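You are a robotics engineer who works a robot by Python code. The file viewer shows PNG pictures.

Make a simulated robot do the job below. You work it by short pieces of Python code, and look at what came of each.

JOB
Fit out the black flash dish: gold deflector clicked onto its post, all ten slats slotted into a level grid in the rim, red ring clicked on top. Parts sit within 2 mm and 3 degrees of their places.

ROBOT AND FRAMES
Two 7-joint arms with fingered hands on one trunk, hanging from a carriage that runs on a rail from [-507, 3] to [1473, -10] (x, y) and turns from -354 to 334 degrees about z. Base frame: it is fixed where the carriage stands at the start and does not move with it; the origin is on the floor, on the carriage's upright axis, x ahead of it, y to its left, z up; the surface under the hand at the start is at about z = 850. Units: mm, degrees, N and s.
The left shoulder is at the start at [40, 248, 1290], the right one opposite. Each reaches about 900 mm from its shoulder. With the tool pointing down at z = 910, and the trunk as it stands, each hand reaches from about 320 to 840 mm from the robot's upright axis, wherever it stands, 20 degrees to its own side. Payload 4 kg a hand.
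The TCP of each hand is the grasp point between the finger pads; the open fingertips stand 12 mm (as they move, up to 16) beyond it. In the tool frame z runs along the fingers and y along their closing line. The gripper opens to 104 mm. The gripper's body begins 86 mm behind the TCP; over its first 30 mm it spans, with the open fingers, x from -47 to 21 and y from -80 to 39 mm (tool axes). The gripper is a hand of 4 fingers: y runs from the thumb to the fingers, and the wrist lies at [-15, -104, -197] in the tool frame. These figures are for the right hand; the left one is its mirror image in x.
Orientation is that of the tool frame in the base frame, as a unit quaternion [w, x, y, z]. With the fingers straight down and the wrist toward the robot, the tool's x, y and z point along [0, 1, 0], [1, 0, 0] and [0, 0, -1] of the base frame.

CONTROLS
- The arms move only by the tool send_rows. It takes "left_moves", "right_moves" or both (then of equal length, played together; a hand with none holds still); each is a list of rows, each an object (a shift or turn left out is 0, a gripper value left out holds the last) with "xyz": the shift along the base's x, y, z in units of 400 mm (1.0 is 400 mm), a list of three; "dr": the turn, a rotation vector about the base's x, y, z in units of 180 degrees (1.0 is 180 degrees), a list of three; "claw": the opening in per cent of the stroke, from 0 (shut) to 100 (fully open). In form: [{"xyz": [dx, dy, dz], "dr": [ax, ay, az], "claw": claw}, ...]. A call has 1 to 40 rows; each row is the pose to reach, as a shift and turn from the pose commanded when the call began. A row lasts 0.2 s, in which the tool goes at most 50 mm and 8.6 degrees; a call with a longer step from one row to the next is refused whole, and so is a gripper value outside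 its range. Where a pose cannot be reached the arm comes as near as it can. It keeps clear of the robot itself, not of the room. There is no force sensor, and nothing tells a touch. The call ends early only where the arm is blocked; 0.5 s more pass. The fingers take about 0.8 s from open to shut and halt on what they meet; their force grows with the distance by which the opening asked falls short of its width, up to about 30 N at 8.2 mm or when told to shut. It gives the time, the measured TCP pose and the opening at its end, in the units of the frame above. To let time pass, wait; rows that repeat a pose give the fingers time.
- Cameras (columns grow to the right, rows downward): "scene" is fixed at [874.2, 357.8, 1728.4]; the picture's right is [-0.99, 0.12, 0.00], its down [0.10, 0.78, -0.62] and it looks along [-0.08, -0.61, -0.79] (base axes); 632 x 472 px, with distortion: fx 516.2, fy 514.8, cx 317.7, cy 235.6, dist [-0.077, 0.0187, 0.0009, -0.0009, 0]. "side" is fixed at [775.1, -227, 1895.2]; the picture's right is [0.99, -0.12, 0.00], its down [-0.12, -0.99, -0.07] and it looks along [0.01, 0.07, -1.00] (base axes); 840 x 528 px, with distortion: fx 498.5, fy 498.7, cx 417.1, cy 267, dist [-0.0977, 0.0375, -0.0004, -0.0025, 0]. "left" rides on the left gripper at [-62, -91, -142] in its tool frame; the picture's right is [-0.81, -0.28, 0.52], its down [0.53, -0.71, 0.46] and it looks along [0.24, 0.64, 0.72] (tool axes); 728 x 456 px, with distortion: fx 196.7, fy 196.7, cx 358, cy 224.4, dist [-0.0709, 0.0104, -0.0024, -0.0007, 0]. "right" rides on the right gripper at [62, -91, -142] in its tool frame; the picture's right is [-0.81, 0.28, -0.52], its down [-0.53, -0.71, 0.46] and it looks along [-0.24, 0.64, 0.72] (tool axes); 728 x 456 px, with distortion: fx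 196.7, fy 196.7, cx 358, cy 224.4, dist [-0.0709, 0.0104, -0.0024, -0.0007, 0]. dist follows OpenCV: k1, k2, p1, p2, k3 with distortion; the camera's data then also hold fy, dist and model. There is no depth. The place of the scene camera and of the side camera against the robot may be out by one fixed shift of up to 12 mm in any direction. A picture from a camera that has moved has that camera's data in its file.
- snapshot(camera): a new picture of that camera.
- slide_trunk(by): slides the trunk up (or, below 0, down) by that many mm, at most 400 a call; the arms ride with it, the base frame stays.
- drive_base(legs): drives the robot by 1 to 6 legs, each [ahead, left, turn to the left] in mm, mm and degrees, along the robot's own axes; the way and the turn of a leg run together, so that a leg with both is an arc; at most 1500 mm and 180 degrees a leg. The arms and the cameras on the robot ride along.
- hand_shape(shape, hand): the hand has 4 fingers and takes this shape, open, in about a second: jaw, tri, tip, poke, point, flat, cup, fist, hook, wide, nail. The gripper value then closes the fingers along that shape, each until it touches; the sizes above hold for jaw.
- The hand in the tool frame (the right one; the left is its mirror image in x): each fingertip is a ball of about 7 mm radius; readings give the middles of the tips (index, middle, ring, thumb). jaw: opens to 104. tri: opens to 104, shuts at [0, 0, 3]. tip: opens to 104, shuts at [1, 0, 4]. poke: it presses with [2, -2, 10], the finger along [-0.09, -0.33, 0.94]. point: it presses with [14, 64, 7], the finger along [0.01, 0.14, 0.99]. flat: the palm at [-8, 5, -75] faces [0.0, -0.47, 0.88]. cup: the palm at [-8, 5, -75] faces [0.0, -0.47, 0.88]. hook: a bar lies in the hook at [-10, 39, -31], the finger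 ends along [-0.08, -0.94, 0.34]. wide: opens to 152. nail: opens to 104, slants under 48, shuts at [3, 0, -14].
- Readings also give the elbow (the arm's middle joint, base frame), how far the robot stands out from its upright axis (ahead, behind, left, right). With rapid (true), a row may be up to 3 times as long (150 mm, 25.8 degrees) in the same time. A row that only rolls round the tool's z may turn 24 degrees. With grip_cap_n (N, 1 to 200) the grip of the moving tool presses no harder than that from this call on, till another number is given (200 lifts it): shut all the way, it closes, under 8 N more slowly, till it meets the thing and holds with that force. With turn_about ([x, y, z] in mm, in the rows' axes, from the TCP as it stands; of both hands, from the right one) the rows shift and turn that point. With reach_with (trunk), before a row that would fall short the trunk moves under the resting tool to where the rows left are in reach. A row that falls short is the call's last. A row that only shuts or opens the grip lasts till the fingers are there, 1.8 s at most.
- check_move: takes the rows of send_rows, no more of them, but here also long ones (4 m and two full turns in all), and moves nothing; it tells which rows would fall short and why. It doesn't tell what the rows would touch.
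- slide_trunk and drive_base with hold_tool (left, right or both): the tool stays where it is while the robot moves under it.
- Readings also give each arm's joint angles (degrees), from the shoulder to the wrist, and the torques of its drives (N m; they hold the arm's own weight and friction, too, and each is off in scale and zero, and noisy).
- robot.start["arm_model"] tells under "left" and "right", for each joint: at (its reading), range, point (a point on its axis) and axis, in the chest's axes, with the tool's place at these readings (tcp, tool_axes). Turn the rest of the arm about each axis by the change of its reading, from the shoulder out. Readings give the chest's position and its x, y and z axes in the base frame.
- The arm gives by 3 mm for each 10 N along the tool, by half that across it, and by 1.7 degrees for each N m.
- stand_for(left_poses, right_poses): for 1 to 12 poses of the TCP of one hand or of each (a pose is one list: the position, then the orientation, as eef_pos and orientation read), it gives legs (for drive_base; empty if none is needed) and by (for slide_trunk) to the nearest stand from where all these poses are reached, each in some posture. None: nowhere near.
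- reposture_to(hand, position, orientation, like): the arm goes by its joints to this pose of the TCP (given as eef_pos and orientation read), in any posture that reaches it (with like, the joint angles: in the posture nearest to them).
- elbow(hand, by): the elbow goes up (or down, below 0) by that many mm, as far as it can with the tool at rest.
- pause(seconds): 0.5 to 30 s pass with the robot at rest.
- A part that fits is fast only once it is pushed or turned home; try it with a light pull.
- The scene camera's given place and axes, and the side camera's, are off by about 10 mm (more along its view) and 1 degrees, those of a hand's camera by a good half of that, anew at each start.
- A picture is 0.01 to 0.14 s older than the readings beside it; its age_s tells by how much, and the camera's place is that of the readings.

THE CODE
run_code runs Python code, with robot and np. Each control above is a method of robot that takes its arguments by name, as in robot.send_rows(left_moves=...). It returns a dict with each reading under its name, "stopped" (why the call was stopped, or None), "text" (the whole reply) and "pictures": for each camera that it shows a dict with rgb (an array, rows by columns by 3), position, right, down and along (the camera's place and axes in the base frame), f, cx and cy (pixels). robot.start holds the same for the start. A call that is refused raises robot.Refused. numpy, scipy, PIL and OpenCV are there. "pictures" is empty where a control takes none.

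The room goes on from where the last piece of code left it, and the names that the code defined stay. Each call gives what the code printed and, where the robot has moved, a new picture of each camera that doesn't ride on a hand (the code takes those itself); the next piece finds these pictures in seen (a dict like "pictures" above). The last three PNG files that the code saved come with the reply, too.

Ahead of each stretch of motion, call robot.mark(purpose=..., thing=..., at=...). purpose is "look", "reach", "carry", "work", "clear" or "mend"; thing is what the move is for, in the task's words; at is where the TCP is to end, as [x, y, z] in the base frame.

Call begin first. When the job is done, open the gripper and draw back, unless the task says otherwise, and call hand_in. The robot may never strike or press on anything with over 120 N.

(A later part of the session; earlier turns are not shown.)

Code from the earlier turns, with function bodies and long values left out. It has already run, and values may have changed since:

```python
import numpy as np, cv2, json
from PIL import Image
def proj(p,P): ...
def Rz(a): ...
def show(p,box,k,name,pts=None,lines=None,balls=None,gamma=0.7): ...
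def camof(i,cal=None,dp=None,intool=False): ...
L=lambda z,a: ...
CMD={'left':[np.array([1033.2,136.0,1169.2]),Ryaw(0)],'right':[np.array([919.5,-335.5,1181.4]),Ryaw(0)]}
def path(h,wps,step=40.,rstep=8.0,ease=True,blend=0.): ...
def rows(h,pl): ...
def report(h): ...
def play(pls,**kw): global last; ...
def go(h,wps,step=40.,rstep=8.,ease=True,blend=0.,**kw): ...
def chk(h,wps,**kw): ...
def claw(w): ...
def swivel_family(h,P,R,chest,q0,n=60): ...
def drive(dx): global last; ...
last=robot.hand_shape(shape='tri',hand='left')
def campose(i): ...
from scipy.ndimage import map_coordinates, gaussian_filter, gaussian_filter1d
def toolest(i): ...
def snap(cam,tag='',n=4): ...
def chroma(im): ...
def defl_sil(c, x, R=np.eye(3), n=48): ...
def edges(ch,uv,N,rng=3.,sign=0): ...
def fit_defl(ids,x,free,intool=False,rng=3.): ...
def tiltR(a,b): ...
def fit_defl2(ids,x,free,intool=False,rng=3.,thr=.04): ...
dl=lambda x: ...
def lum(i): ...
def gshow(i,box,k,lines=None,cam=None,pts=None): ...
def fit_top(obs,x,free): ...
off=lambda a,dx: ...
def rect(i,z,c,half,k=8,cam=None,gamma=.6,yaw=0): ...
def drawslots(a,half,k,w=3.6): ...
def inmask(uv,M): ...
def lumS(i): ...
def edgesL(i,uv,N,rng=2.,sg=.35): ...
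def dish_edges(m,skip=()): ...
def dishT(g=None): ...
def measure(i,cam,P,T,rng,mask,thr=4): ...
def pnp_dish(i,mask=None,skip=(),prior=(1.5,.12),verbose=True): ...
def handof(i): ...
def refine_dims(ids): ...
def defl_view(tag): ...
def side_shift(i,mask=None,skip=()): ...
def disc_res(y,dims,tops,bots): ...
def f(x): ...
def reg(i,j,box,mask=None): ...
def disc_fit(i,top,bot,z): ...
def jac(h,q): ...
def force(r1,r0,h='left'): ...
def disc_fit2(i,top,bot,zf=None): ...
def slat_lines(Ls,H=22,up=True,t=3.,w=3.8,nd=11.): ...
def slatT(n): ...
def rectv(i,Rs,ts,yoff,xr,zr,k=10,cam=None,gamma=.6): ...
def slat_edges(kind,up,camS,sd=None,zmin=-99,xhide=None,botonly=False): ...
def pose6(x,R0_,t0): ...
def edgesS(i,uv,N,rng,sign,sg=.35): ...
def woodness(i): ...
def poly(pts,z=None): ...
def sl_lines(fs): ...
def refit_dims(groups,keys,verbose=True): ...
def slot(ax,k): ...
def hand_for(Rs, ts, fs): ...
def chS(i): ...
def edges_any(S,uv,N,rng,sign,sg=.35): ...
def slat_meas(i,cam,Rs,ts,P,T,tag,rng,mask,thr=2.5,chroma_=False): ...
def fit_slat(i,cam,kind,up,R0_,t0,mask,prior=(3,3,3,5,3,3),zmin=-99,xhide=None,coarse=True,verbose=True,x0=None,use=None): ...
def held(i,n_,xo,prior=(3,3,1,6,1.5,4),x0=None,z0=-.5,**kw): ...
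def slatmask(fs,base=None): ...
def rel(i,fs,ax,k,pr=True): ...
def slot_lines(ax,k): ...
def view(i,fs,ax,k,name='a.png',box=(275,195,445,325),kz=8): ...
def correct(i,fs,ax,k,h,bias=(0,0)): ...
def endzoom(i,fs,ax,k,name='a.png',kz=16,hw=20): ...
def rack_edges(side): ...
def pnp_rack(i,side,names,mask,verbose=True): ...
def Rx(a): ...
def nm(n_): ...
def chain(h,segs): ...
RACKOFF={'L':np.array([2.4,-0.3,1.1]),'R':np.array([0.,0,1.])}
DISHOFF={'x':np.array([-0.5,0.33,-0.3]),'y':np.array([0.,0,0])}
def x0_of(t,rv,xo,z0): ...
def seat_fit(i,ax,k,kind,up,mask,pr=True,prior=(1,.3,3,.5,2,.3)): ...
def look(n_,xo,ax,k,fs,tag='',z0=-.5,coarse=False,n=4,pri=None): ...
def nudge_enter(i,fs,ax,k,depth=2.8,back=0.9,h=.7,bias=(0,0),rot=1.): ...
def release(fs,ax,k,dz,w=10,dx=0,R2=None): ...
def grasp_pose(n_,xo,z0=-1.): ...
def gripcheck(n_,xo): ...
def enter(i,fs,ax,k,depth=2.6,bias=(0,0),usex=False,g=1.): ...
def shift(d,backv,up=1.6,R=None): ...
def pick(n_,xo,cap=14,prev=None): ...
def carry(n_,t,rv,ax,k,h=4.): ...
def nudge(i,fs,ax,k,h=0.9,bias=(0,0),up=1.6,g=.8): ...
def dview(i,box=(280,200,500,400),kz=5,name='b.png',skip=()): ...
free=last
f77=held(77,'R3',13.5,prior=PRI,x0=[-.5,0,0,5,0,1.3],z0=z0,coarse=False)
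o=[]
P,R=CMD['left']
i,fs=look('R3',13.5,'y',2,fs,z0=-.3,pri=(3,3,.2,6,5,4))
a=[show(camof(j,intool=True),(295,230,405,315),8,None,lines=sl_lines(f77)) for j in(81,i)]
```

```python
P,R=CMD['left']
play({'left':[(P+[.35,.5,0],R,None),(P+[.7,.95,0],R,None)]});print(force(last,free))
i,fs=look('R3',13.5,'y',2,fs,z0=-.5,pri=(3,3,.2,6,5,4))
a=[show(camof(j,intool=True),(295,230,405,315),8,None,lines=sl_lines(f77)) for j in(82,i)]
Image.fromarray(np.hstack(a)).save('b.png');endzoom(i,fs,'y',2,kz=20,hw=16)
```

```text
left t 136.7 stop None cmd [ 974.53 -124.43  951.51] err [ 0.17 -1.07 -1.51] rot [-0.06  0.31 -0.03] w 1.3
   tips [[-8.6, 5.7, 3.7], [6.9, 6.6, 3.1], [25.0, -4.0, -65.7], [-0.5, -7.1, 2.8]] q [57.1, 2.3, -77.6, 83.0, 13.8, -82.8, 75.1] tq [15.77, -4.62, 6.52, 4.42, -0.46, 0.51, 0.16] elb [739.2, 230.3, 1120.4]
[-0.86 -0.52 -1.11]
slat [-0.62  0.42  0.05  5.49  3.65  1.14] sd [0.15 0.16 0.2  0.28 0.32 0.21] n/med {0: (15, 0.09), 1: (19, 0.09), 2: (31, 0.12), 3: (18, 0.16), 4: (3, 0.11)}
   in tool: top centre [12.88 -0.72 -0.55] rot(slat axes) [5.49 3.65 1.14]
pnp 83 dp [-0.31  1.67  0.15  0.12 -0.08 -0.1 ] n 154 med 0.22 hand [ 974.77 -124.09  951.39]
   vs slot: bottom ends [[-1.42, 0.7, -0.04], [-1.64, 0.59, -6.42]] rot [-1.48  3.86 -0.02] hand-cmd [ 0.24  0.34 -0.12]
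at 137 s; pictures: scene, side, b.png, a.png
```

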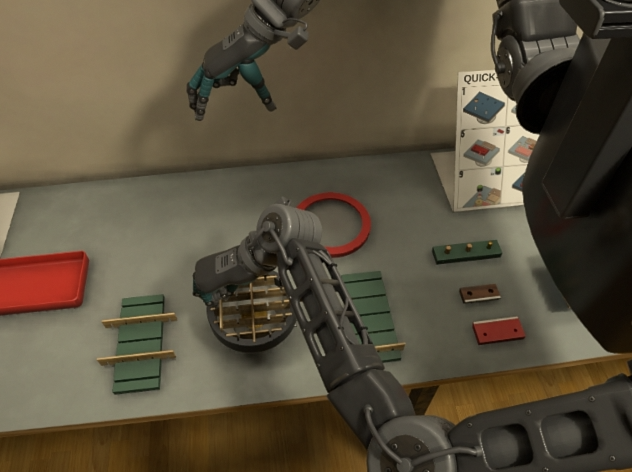

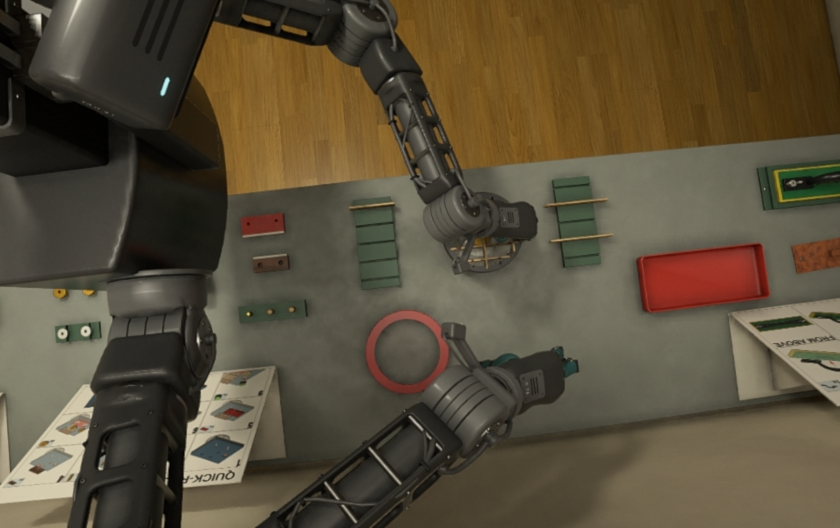

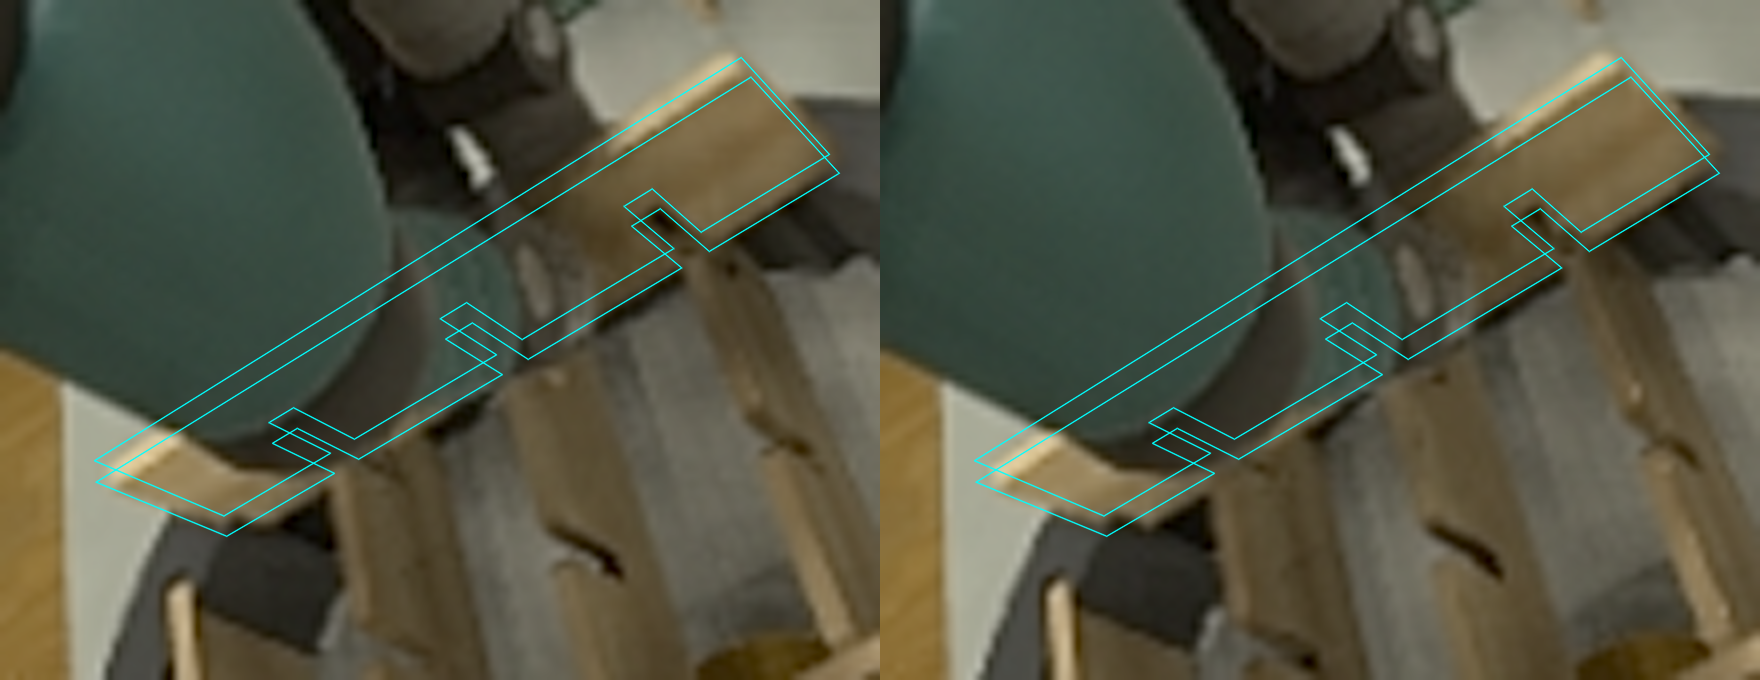

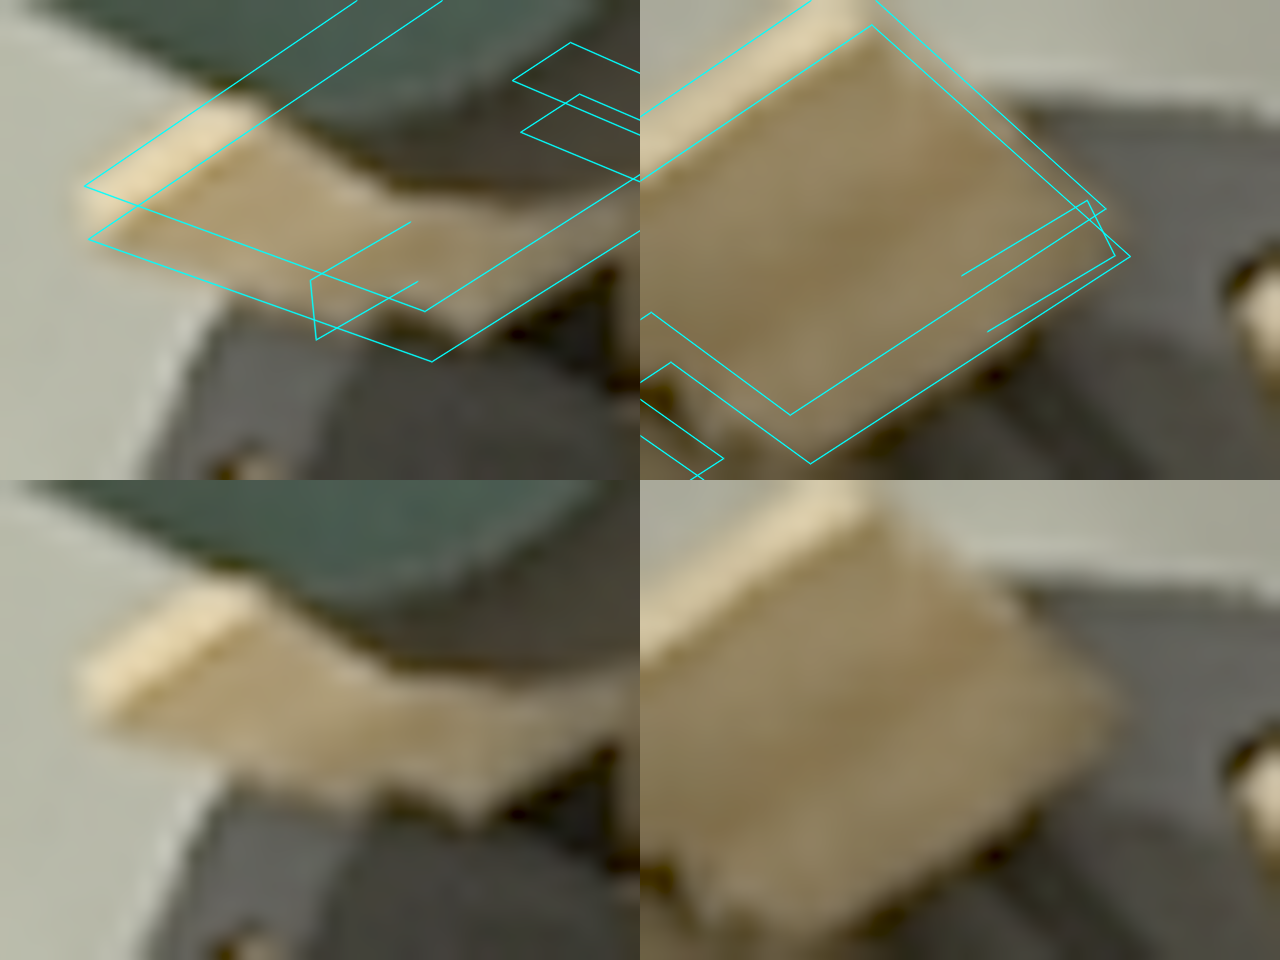

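```python
P,R=CMD['left']
play({'left':[(P+[.1,0,1.9],R,None),(P+[.1,0,1.0],R,None),(P+[.1,0,-.3],R,None)]});print(force(last,free))
i,fs=look('R3',13.5,'y',2,fs,z0=-.5,pri=(3,3,.2,6,5,4))
a=[show(camof(j,intool=True),(295,230,405,315),8,None,lines=sl_lines(f77)) for j in(83,i)]
Image.fromarray(np.hstack(a)).save('b.png');endzoom(i,fs,'y',2,kz=20,hw=16)
```

```text
left t 137.5 stop None cmd [ 974.63 -124.43  951.21] err [ 0.87 -1.07 -0.61] rot [0.02 0.4  0.06] w 1.4
   tips [[-8.6, 5.9, 4.1], [7.8, 4.6, 2.8], [25.0, -4.0, -65.7], [-0.6, -7.2, 2.2]] q [57.2, 2.3, -77.6, 82.8, 13.8, -82.7, 75.0] tq [16.43, -5.41, 7.08, 4.08, -0.79, 0.43, 0.17] elb [734.4, 230.6, 1116.0]
[-0.28 -0.16  0.14]
slat [-0.67  0.1   0.07  6.33  0.49  1.68] sd [0.16 0.16 0.21 0.29 0.35 0.24] n/med {0: (15, 0.11), 1: (19, 0.09), 2: (31, 0.1), 3: (18, 0.24), 4: (3, 0.11)}
   in tool: top centre [12.83 -0.4  -0.57] rot(slat axes) [6.33 0.49 1.68]
pnp 84 dp [ 0.55  0.64  0.02  0.09 -0.08 -0.02] n 153 med 0.22 hand [ 975.64 -124.01  951.36]
   vs slot: bottom ends [[-0.18, -0.75, -2.62], [-0.2, 0.38, -3.95]] rot [-0.62  0.8   0.69] hand-cmd [1.02 0.42 0.14]
at 138 s; pictures: scene, side, b.png, a.png
```

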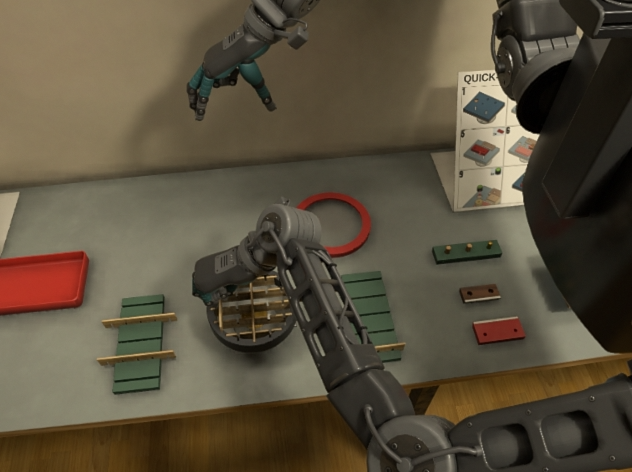

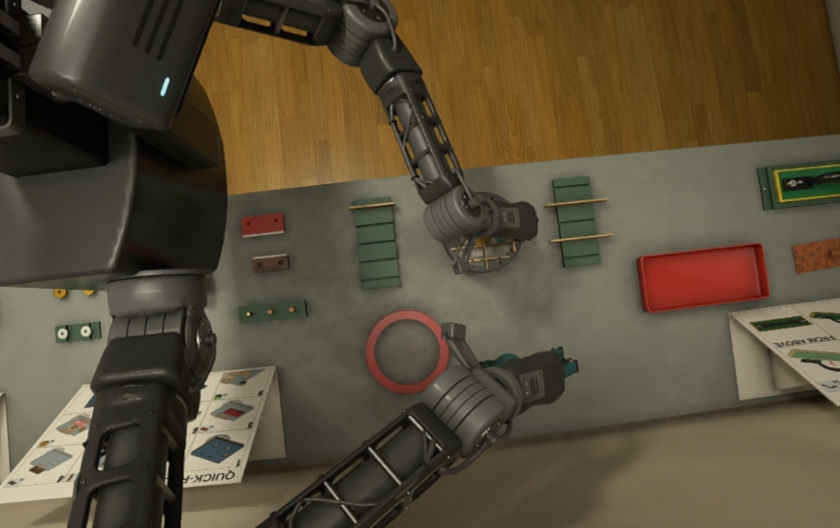

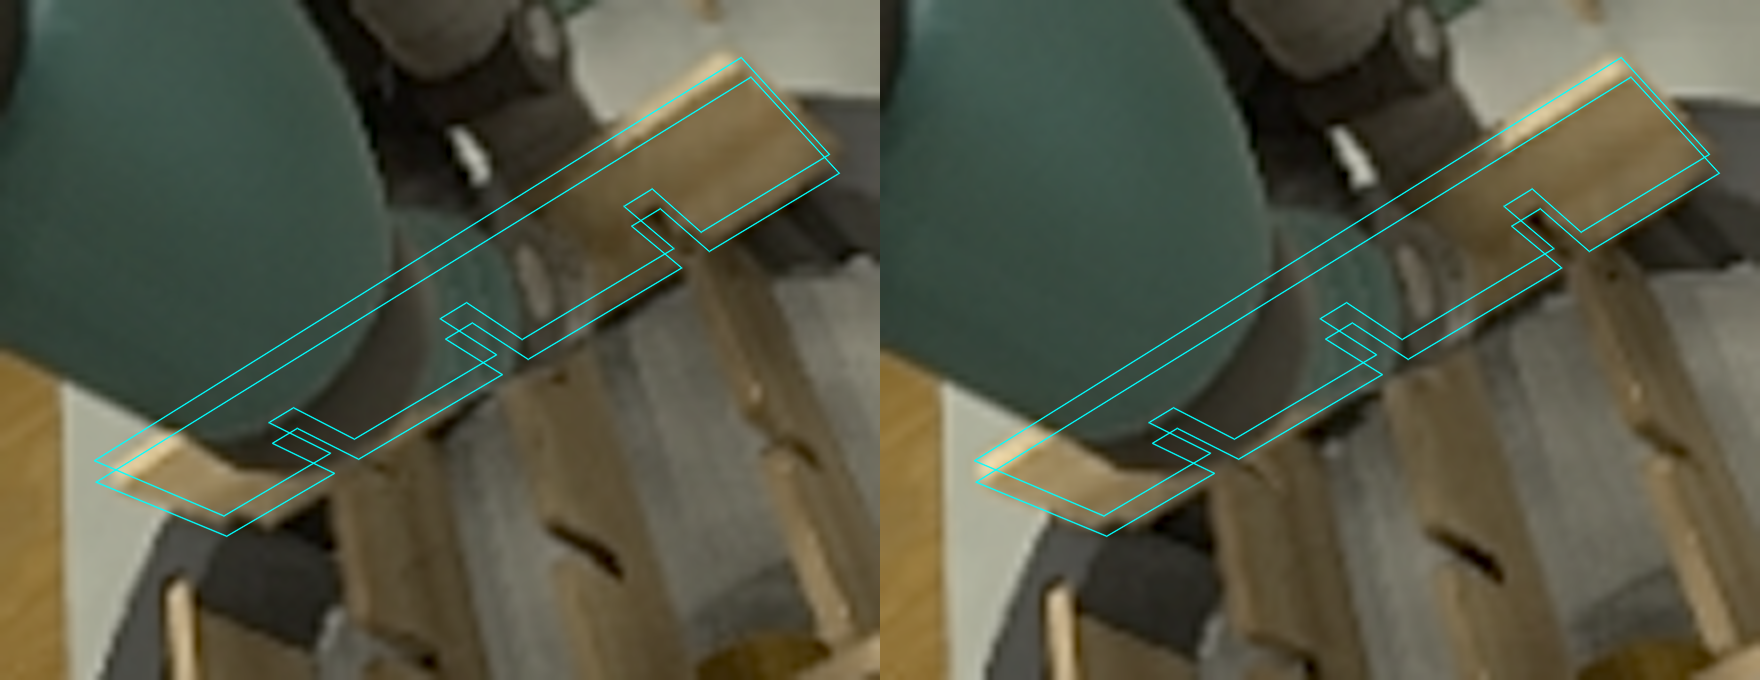

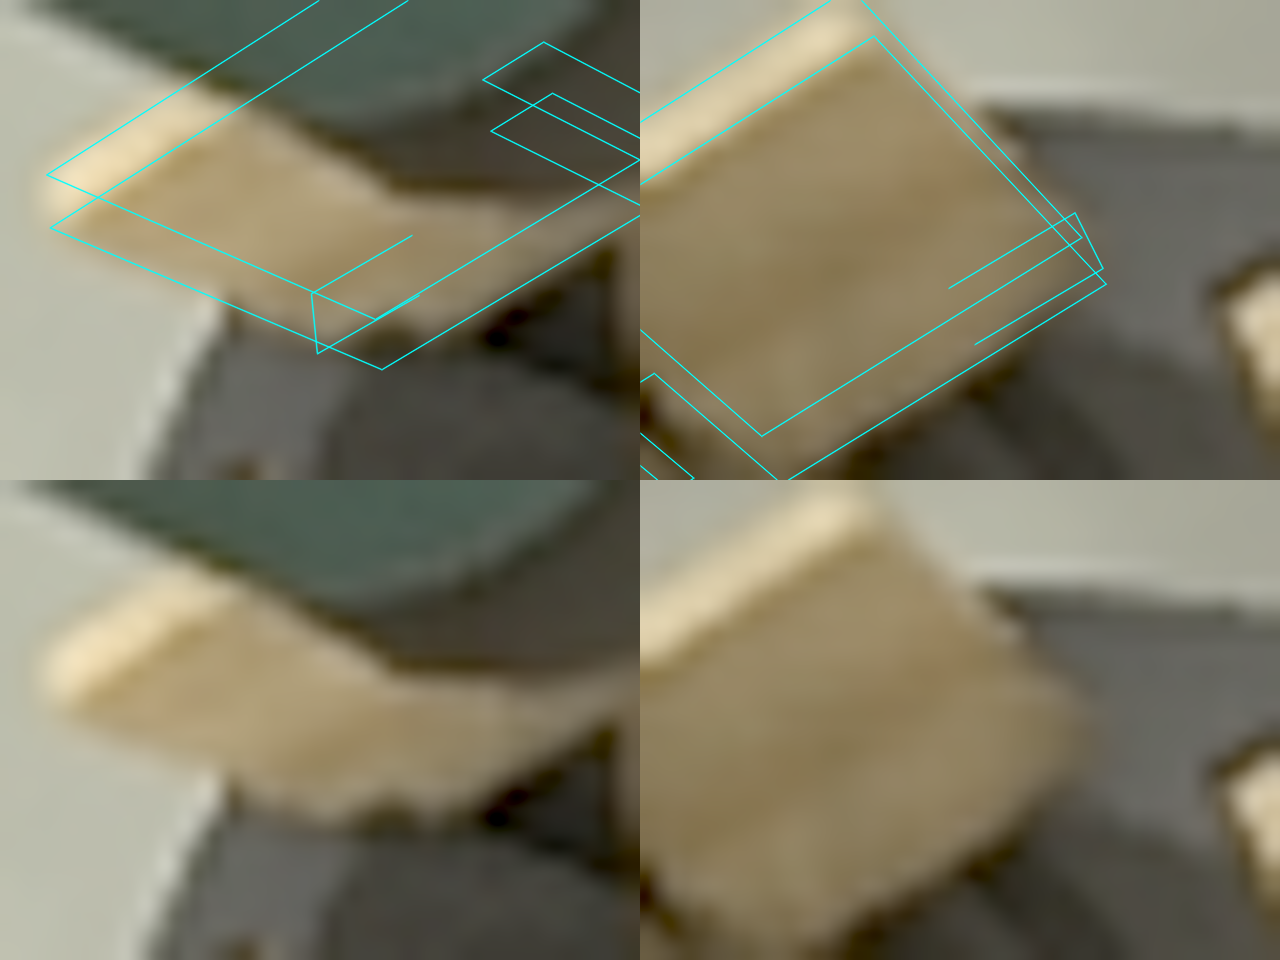

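```python
i=release(fs,'y',2,8.4,w=9)
```

```text
left t 139.0 stop None cmd [ 974.63 -124.43  942.81] err [ 0.27  0.33 -0.21] rot [0.02 0.4  0.06] w 8.9
   tips [[-8.7, 10.4, 3.9], [7.8, 11.0, 3.7], [25.0, -5.8, -59.1], [0.0, -12.4, 2.6]] q [56.5, 2.2, -77.9, 82.1, 13.2, -81.9, 75.3] tq [16.81, -5.12, 6.95, 4.44, -0.71, 0.35, 0.18] elb [733.7, 226.0, 1116.5]
force [-1.09  0.3   0.82]
pnp 85 dp [ 0.34  1.51  0.54  0.09 -0.02 -0.08] n 161 med 0.19 hand [ 975.72 -123.89  942.91]
   seated y 2 x [ 0.45  0.05 -0.8  -0.01  0.42  0.04] n 42
at 139 s; pictures: scene, side, a.png
```

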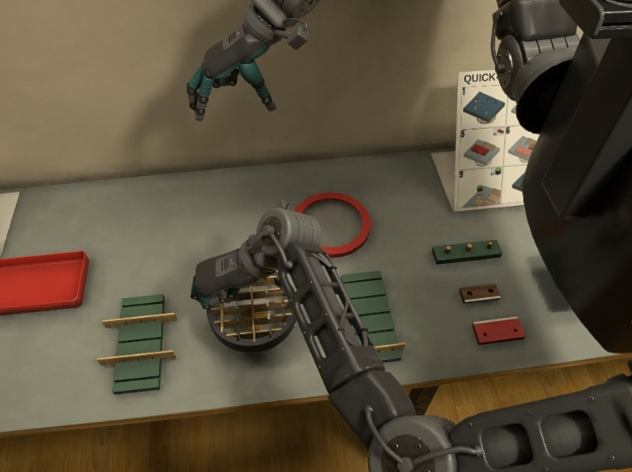

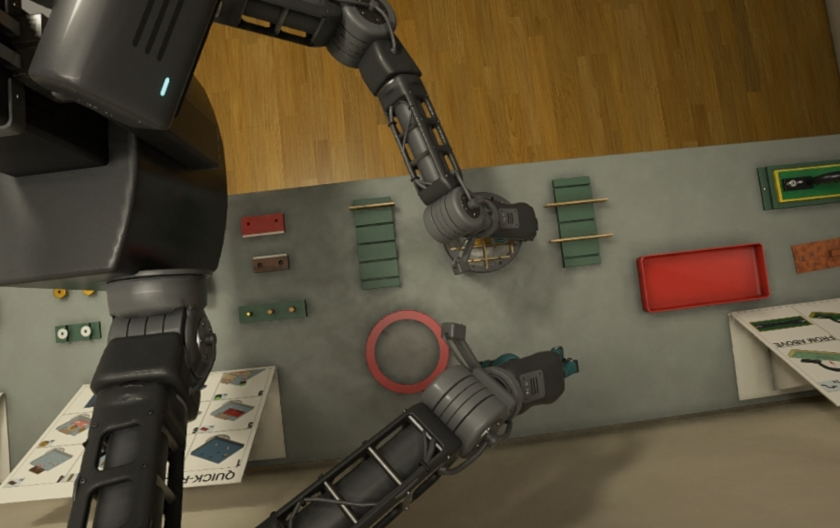

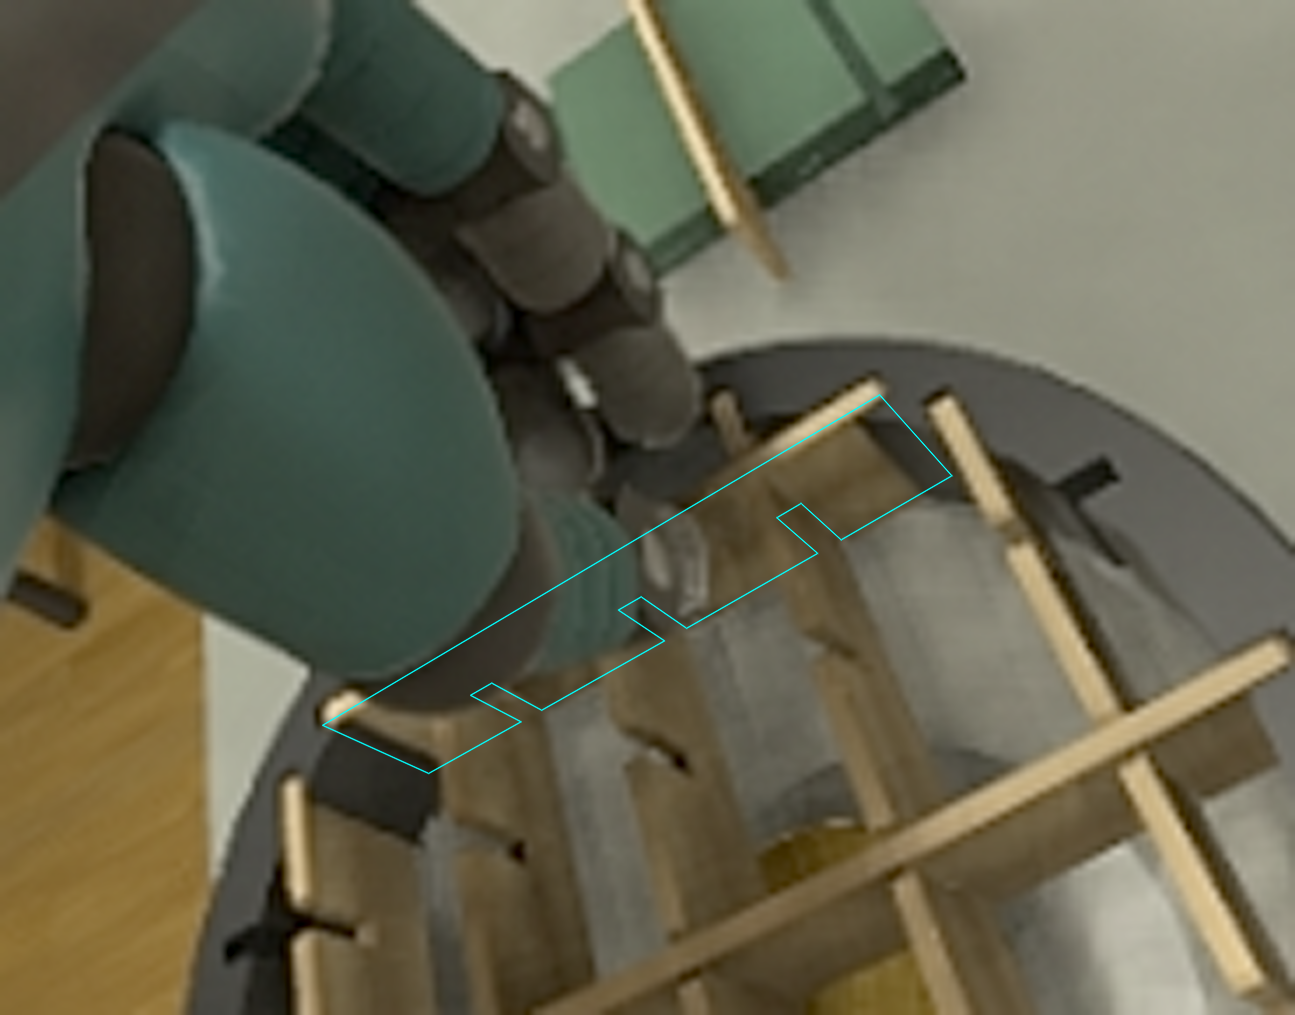

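```python
RACKOFF['R']=np.array([-1.,.2,.3])
Pg,Rg=grasp_pose('R1',13.5)
r_=robot.check_move(left_moves=rows('left',path('left',[(CMD['left'][0]+[0,0,15],None,None),(Pg+[0,0,60],Rg,None),(Pg,Rg,None)])));print(r_['text'])
assert 'every row is in reach' in r_['text']
pick('R1',13.5)
i,fw,t,rv=gripcheck('R1',13.5)
```

```text
every row is in reach
left fingertips at the last pose, as now bent (base frame): [[686.0, -35.0, 876.0], [703.0, -36.0, 876.0], [720.0, -11.0, 936.0], [695.0, -13.0, 873.0]]
left t 143.9 stop None cmd [693.79 -23.39 879.21] err [ 1.51 -0.71 -0.71] rot [ 0.2   0.06 -0.12] w 0.1
   tips [[-9.5, 5.5, 3.8], [8.9, 5.1, 3.3], [24.8, -6.8, -57.1], [-0.5, -8.4, 3.2]] q [62.8, 42.5, -105.0, 124.5, 56.7, -31.0, -4.6] tq [11.22, 0.53, 6.6, 4.25, 0.05, 0.97, 0.19] elb [685.4, 442.9, 1162.8]
neighbours []
slat [ 0.04  0.59 -0.3  -1.24  0.08 -0.12] sd [0.18 0.36 0.42 1.44 0.21 0.22] n/med {0: (14, 0.14), 1: (21, 0.15), 3: (18, 0.2), 4: (3, 0.91)}
in tool [13.52 -0.21 -0.8 ] [6.66 0.12 1.51]
at 144 s; pictures: scene, side, a.png
```

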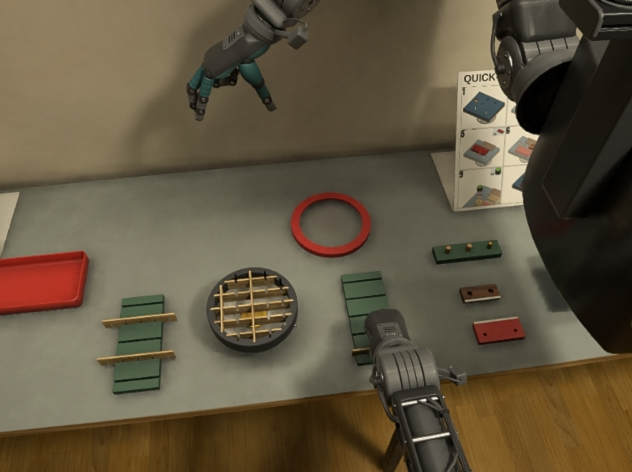

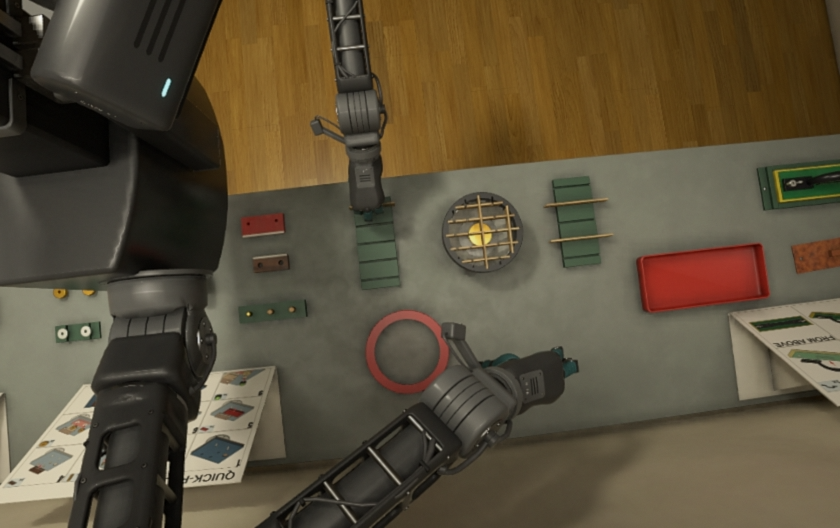

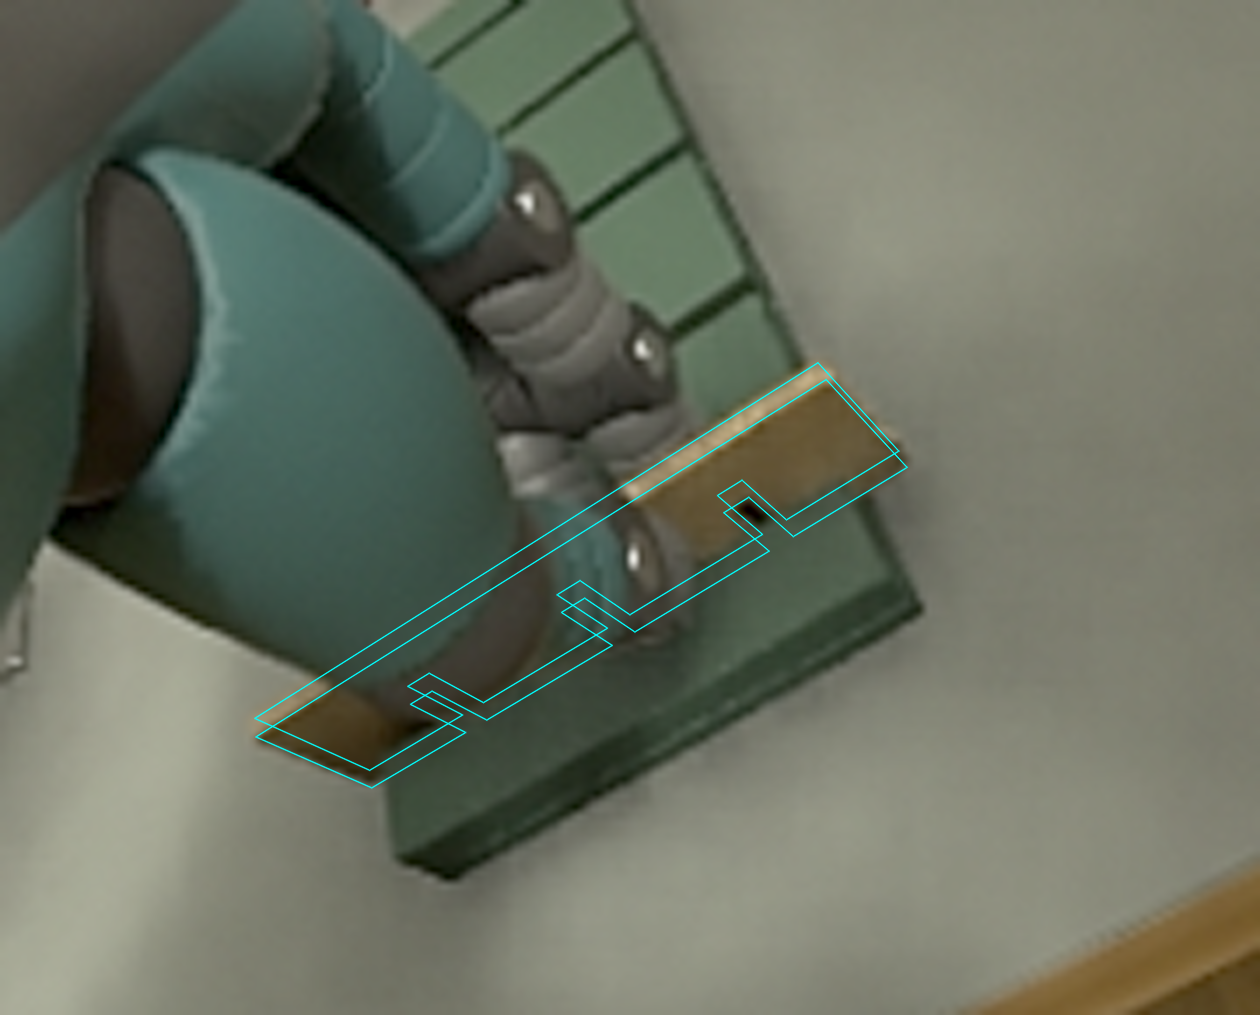

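```python
PRI2=(3,.15,.4,6,.15,4);PV2=(3,.15,.3,6,5,4)
DISHOFF['y']=np.array([1.0,0.7,-.4]);z0=-.9;CUR=nm('R1');t=np.array([13.3,-.3,-.9]);rv=np.array([6.8,-.1,1.45])
carry('R1',t,rv,'y',-2,h=3)
i,fs=look('R1',13.5,'y',-2,dict(x=x0_of(t,rv,13.5,z0)),z0=z0,coarse=True,pri=PRI2);fA=fs;iA=i
view(i,fs,'y',-2)
```

```text
left t 148.2 stop None cmd [ 866.66 -124.63  957.66] err [ 1.24 -0.57 -1.56] rot [-0.11  0.15 -0.07] w 0.1
   tips [[-8.9, 3.7, 4.8], [8.9, 5.0, 4.2], [25.7, -4.1, -66.5], [-0.5, -8.4, 3.2]] q [52.5, 5.4, -81.7, 102.0, 9.9, -96.3, 81.9] tq [13.68, -4.58, 6.94, 4.16, -0.82, 0.37, 0.2] elb [716.1, 243.5, 1095.3]
slat [-0.55  0.09  0.77  9.87 -0.22 -1.61] sd [0.14 0.17 0.27 0.3  0.24 0.18] n/med {0: (15, 0.11), 1: (18, 0.13), 2: (30, 0.11), 3: (18, 0.17), 4: (3, 0.09)}
   in tool: top centre [12.95 -0.39 -1.67] rot(slat axes) [ 9.87 -0.22 -1.61]
pnp 87 dp [ 1.65  0.83  0.82  0.28 -0.05 -0.07] n 116 med 0.21 hand [ 868.58 -123.82  956.38]
   vs slot: bottom ends [[-0.03, 3.26, 2.8], [-0.18, -1.99, 2.96]] rot [ 3.26 -0.19 -3.17] hand-cmd [ 1.92  0.81 -1.28]
at 148 s; pictures: scene, side, a.png
```

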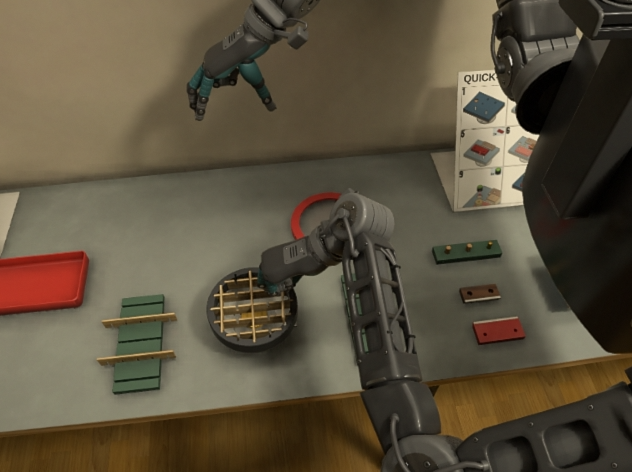

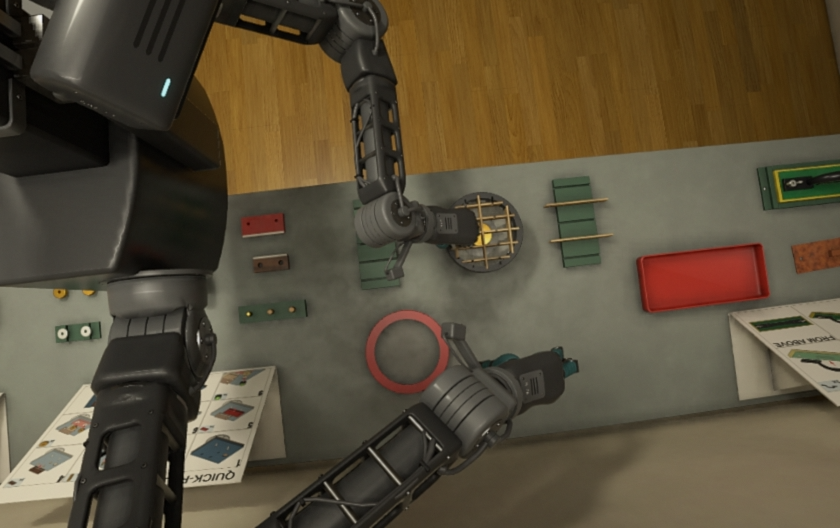

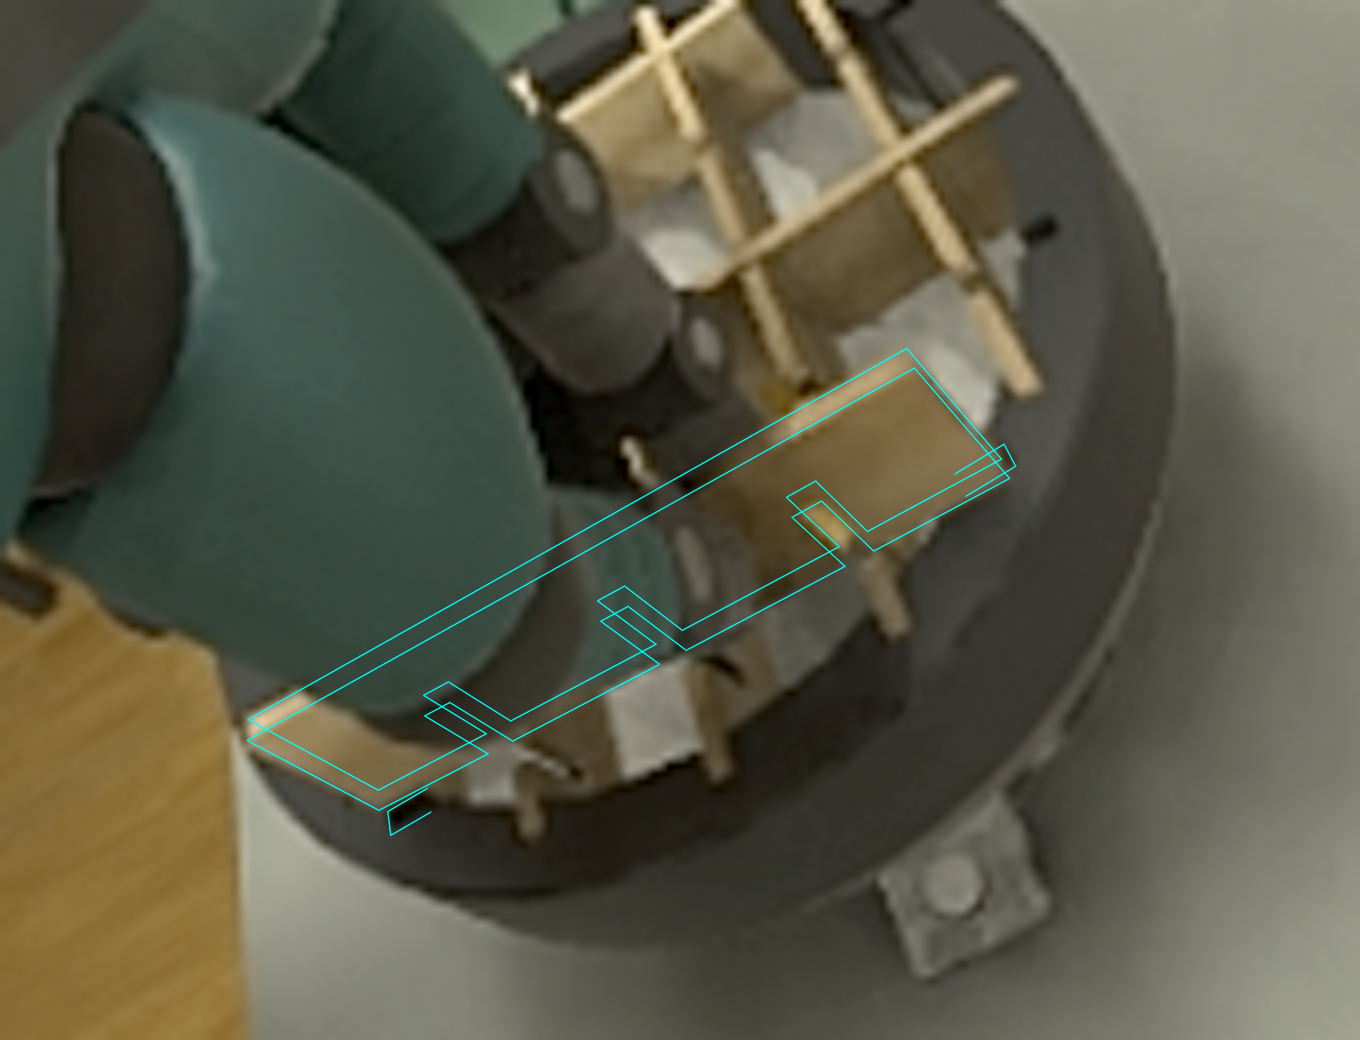

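```python
for j,n_,x0 in((73,'R5',[-.2,0,0,7.4,0,1.4]),(77,'R3',[-.3,0,0,5,0,1.4]),(84,'R3',[-.3,0,0,6,0,1.4]),(87,'R1',[-.5,0,0.5,9.9,0,-1.6])):
    print(j,n_)
    for pri in((3,3,3,6,.15,4),(3,3,3,6,5,4)):
        f_=held(j,n_,13.5,prior=pri,x0=x0,z0=-1,coarse=False,verbose=False)
        p=f_['t']+f_['R']@[-f_['t'][0],0,-(3-f_['t'][2])];print('      y at thumb',p.round(2))
o=[show(camof(j,intool=True),(330,245,385,295),10,None) for j in(73,77,87)]
o2=[show(camof(j,intool=True),(330,245,385,295),10,None) for j in(70,76,86)]
Image.fromarray(np.vstack([np.hstack(o),np.hstack(o2)])).save('a.png')
# thumb shift
def shiftof(a,b,box):
    x0,y0,x1,y1=box;A=lum(a)[y0:y1,x0:x1].astype(np.float32);B=lum(b).astype(np.float32);best=[]
    from scipy.optimize import minimize
    yy,xx=np.mgrid[y0:y1,x0:x1]
    def c(d):
        v=map_coordinates(B,[yy+d[1],xx+d[0]],order=3);return -np.corrcoef(v.ravel(),A.ravel())[0,1]
    r=minimize(c,[0.1,0.1],method='Nelder-Mead');return r.x.round(2),round(-r.fun,3)
for j in(77,87): print(j,shiftof(73,j,(335,262,366,282)))
for j in(76,86): print(j,shiftof(70,j,(340,258,364,274)))
```

```text
73 R5
   in tool: top centre [13.26 -0.84 -1.79] rot(slat axes) [7.13 0.11 1.18]
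      y at thumb [-0.01 -1.16  2.95]
   in tool: top centre [13.34 -1.48 -2.75] rot(slat axes) [6.78 0.81 0.68]
      y at thumb [-0.08 -1.99  2.78]
77 R3
   in tool: top centre [12.68 -1.49 -2.03] rot(slat axes) [4.54 0.05 1.16]
      y at thumb [-0.01 -1.63  2.98]
   in tool: top centre [12.61 -2.17 -3.03] rot(slat axes) [4.19 0.97 0.54]
      y at thumb [-0.1  -2.48  2.77]
84 R3
   in tool: top centre [12.77 -0.23 -0.34] rot(slat axes) [6.42 0.06 1.96]
      y at thumb [-0.   -0.17  2.99]
   in tool: top centre [12.59 -1.31 -1.93] rot(slat axes) [5.87 1.51 0.97]
      y at thumb [-0.13 -1.58  2.65]
87 R1
   in tool: top centre [12.72 -0.96 -2.53] rot(slat axes) [ 9.52 -0.01 -1.79]
      y at thumb [ 0.02 -2.27  2.89]
   in tool: top centre [12.75 -0.78 -2.27] rot(slat axes) [ 9.61 -0.22 -1.65]
      y at thumb [ 0.04 -2.03  2.94]
77 (array([-0.54, -1.67]), np.float64(0.417))
87 (array([0.05, 0.11]), np.float64(0.929))
76 (array([-0.36,  0.58]), np.float64(0.935))
86 (array([ 0.11, -0.39]), np.float64(0.956))
at 148 s; pictures: a.png
```

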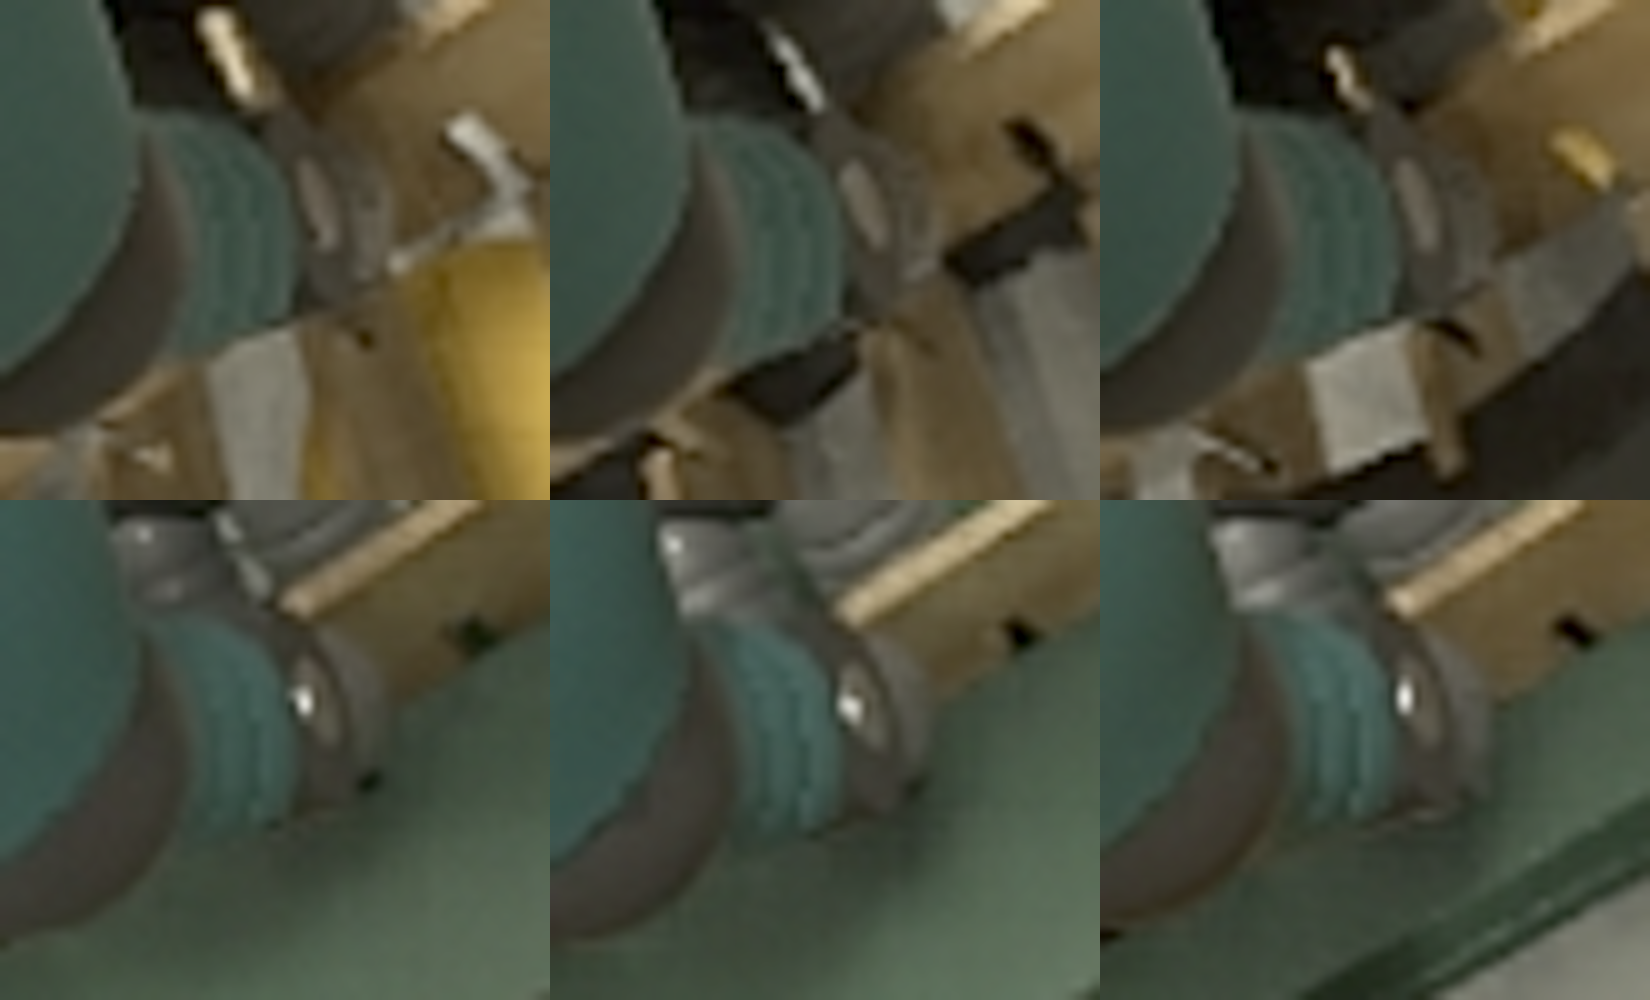

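```python
z0=-.7
fs=held(87,'R1',13.5,prior=(3,3,.05,6,.15,4),x0=[-.4,-.5,0,10,0,-1.5],z0=z0,coarse=False);rel(87,fs,'y',-2)
nudge(87,fs,'y',-2,h=1.3,g=.9)
i,fs=look('R1',13.5,'y',-2,fs,z0=z0,pri=(3,3,.05,6,.15,4));fA=fs;iA=i;free=last
view(i,fs,'y',-2);endzoom(i,fs,'y',-2,name='b.png')
```

```text
slat [-0.37 -0.52  0.02 10.19 -0.8  -1.21] sd [0.14 0.09 0.05 0.31 0.28 0.2 ] n/med {0: (15, 0.12), 1: (17, 0.09), 2: (30, 0.12), 3: (18, 0.23), 4: (3, 0.06)}
   in tool: top centre [13.13  0.22 -0.72] rot(slat axes) [10.19 -0.8  -1.21]
   vs slot: bottom ends [[0.35, 2.31, 1.46], [0.23, -2.24, 2.56]] rot [ 3.57 -0.75 -2.73] hand-cmd [ 1.92  0.81 -1.28]
nudge [-0.73  0.02 -0.52] [-0.69 -3.21  2.46]
left t 149.3 stop None cmd [ 865.93 -124.6   957.14] err [ 1.67 -1.2   0.66] rot [0.21 0.3  0.06] w 0.1
   tips [[-8.9, 3.7, 4.8], [8.9, 5.0, 4.2], [25.7, -4.1, -66.5], [-0.5, -8.4, 3.2]] q [51.9, 4.7, -83.3, 102.2, 5.7, -98.1, 85.1] tq [13.49, -4.74, 6.87, 4.58, -0.82, 0.29, 0.21] elb [717.7, 240.5, 1092.2]
slat [-0.38 -0.54  0.02 10.13 -0.98 -1.23] sd [0.15 0.08 0.05 0.31 0.28 0.2 ] n/med {0: (15, 0.18), 1: (20, 0.09), 2: (32, 0.16), 3: (18, 0.21), 4: (3, 0.14)}
   in tool: top centre [13.12  0.24 -0.72] rot(slat axes) [10.13 -0.98 -1.23]
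pnp 88 dp [ 1.25  1.33 -1.52  0.02 -0.27 -0.08] n 109 med 0.22 hand [ 867.37 -123.8   955.78]
   vs slot: bottom ends [[0.13, 0.54, 0.91], [0.13, 0.08, 1.62]] rot [-0.01 -0.43 -0.28] hand-cmd [ 1.43  0.8  -1.36]
at 149 s; pictures: scene, side, a.png, b.png
```

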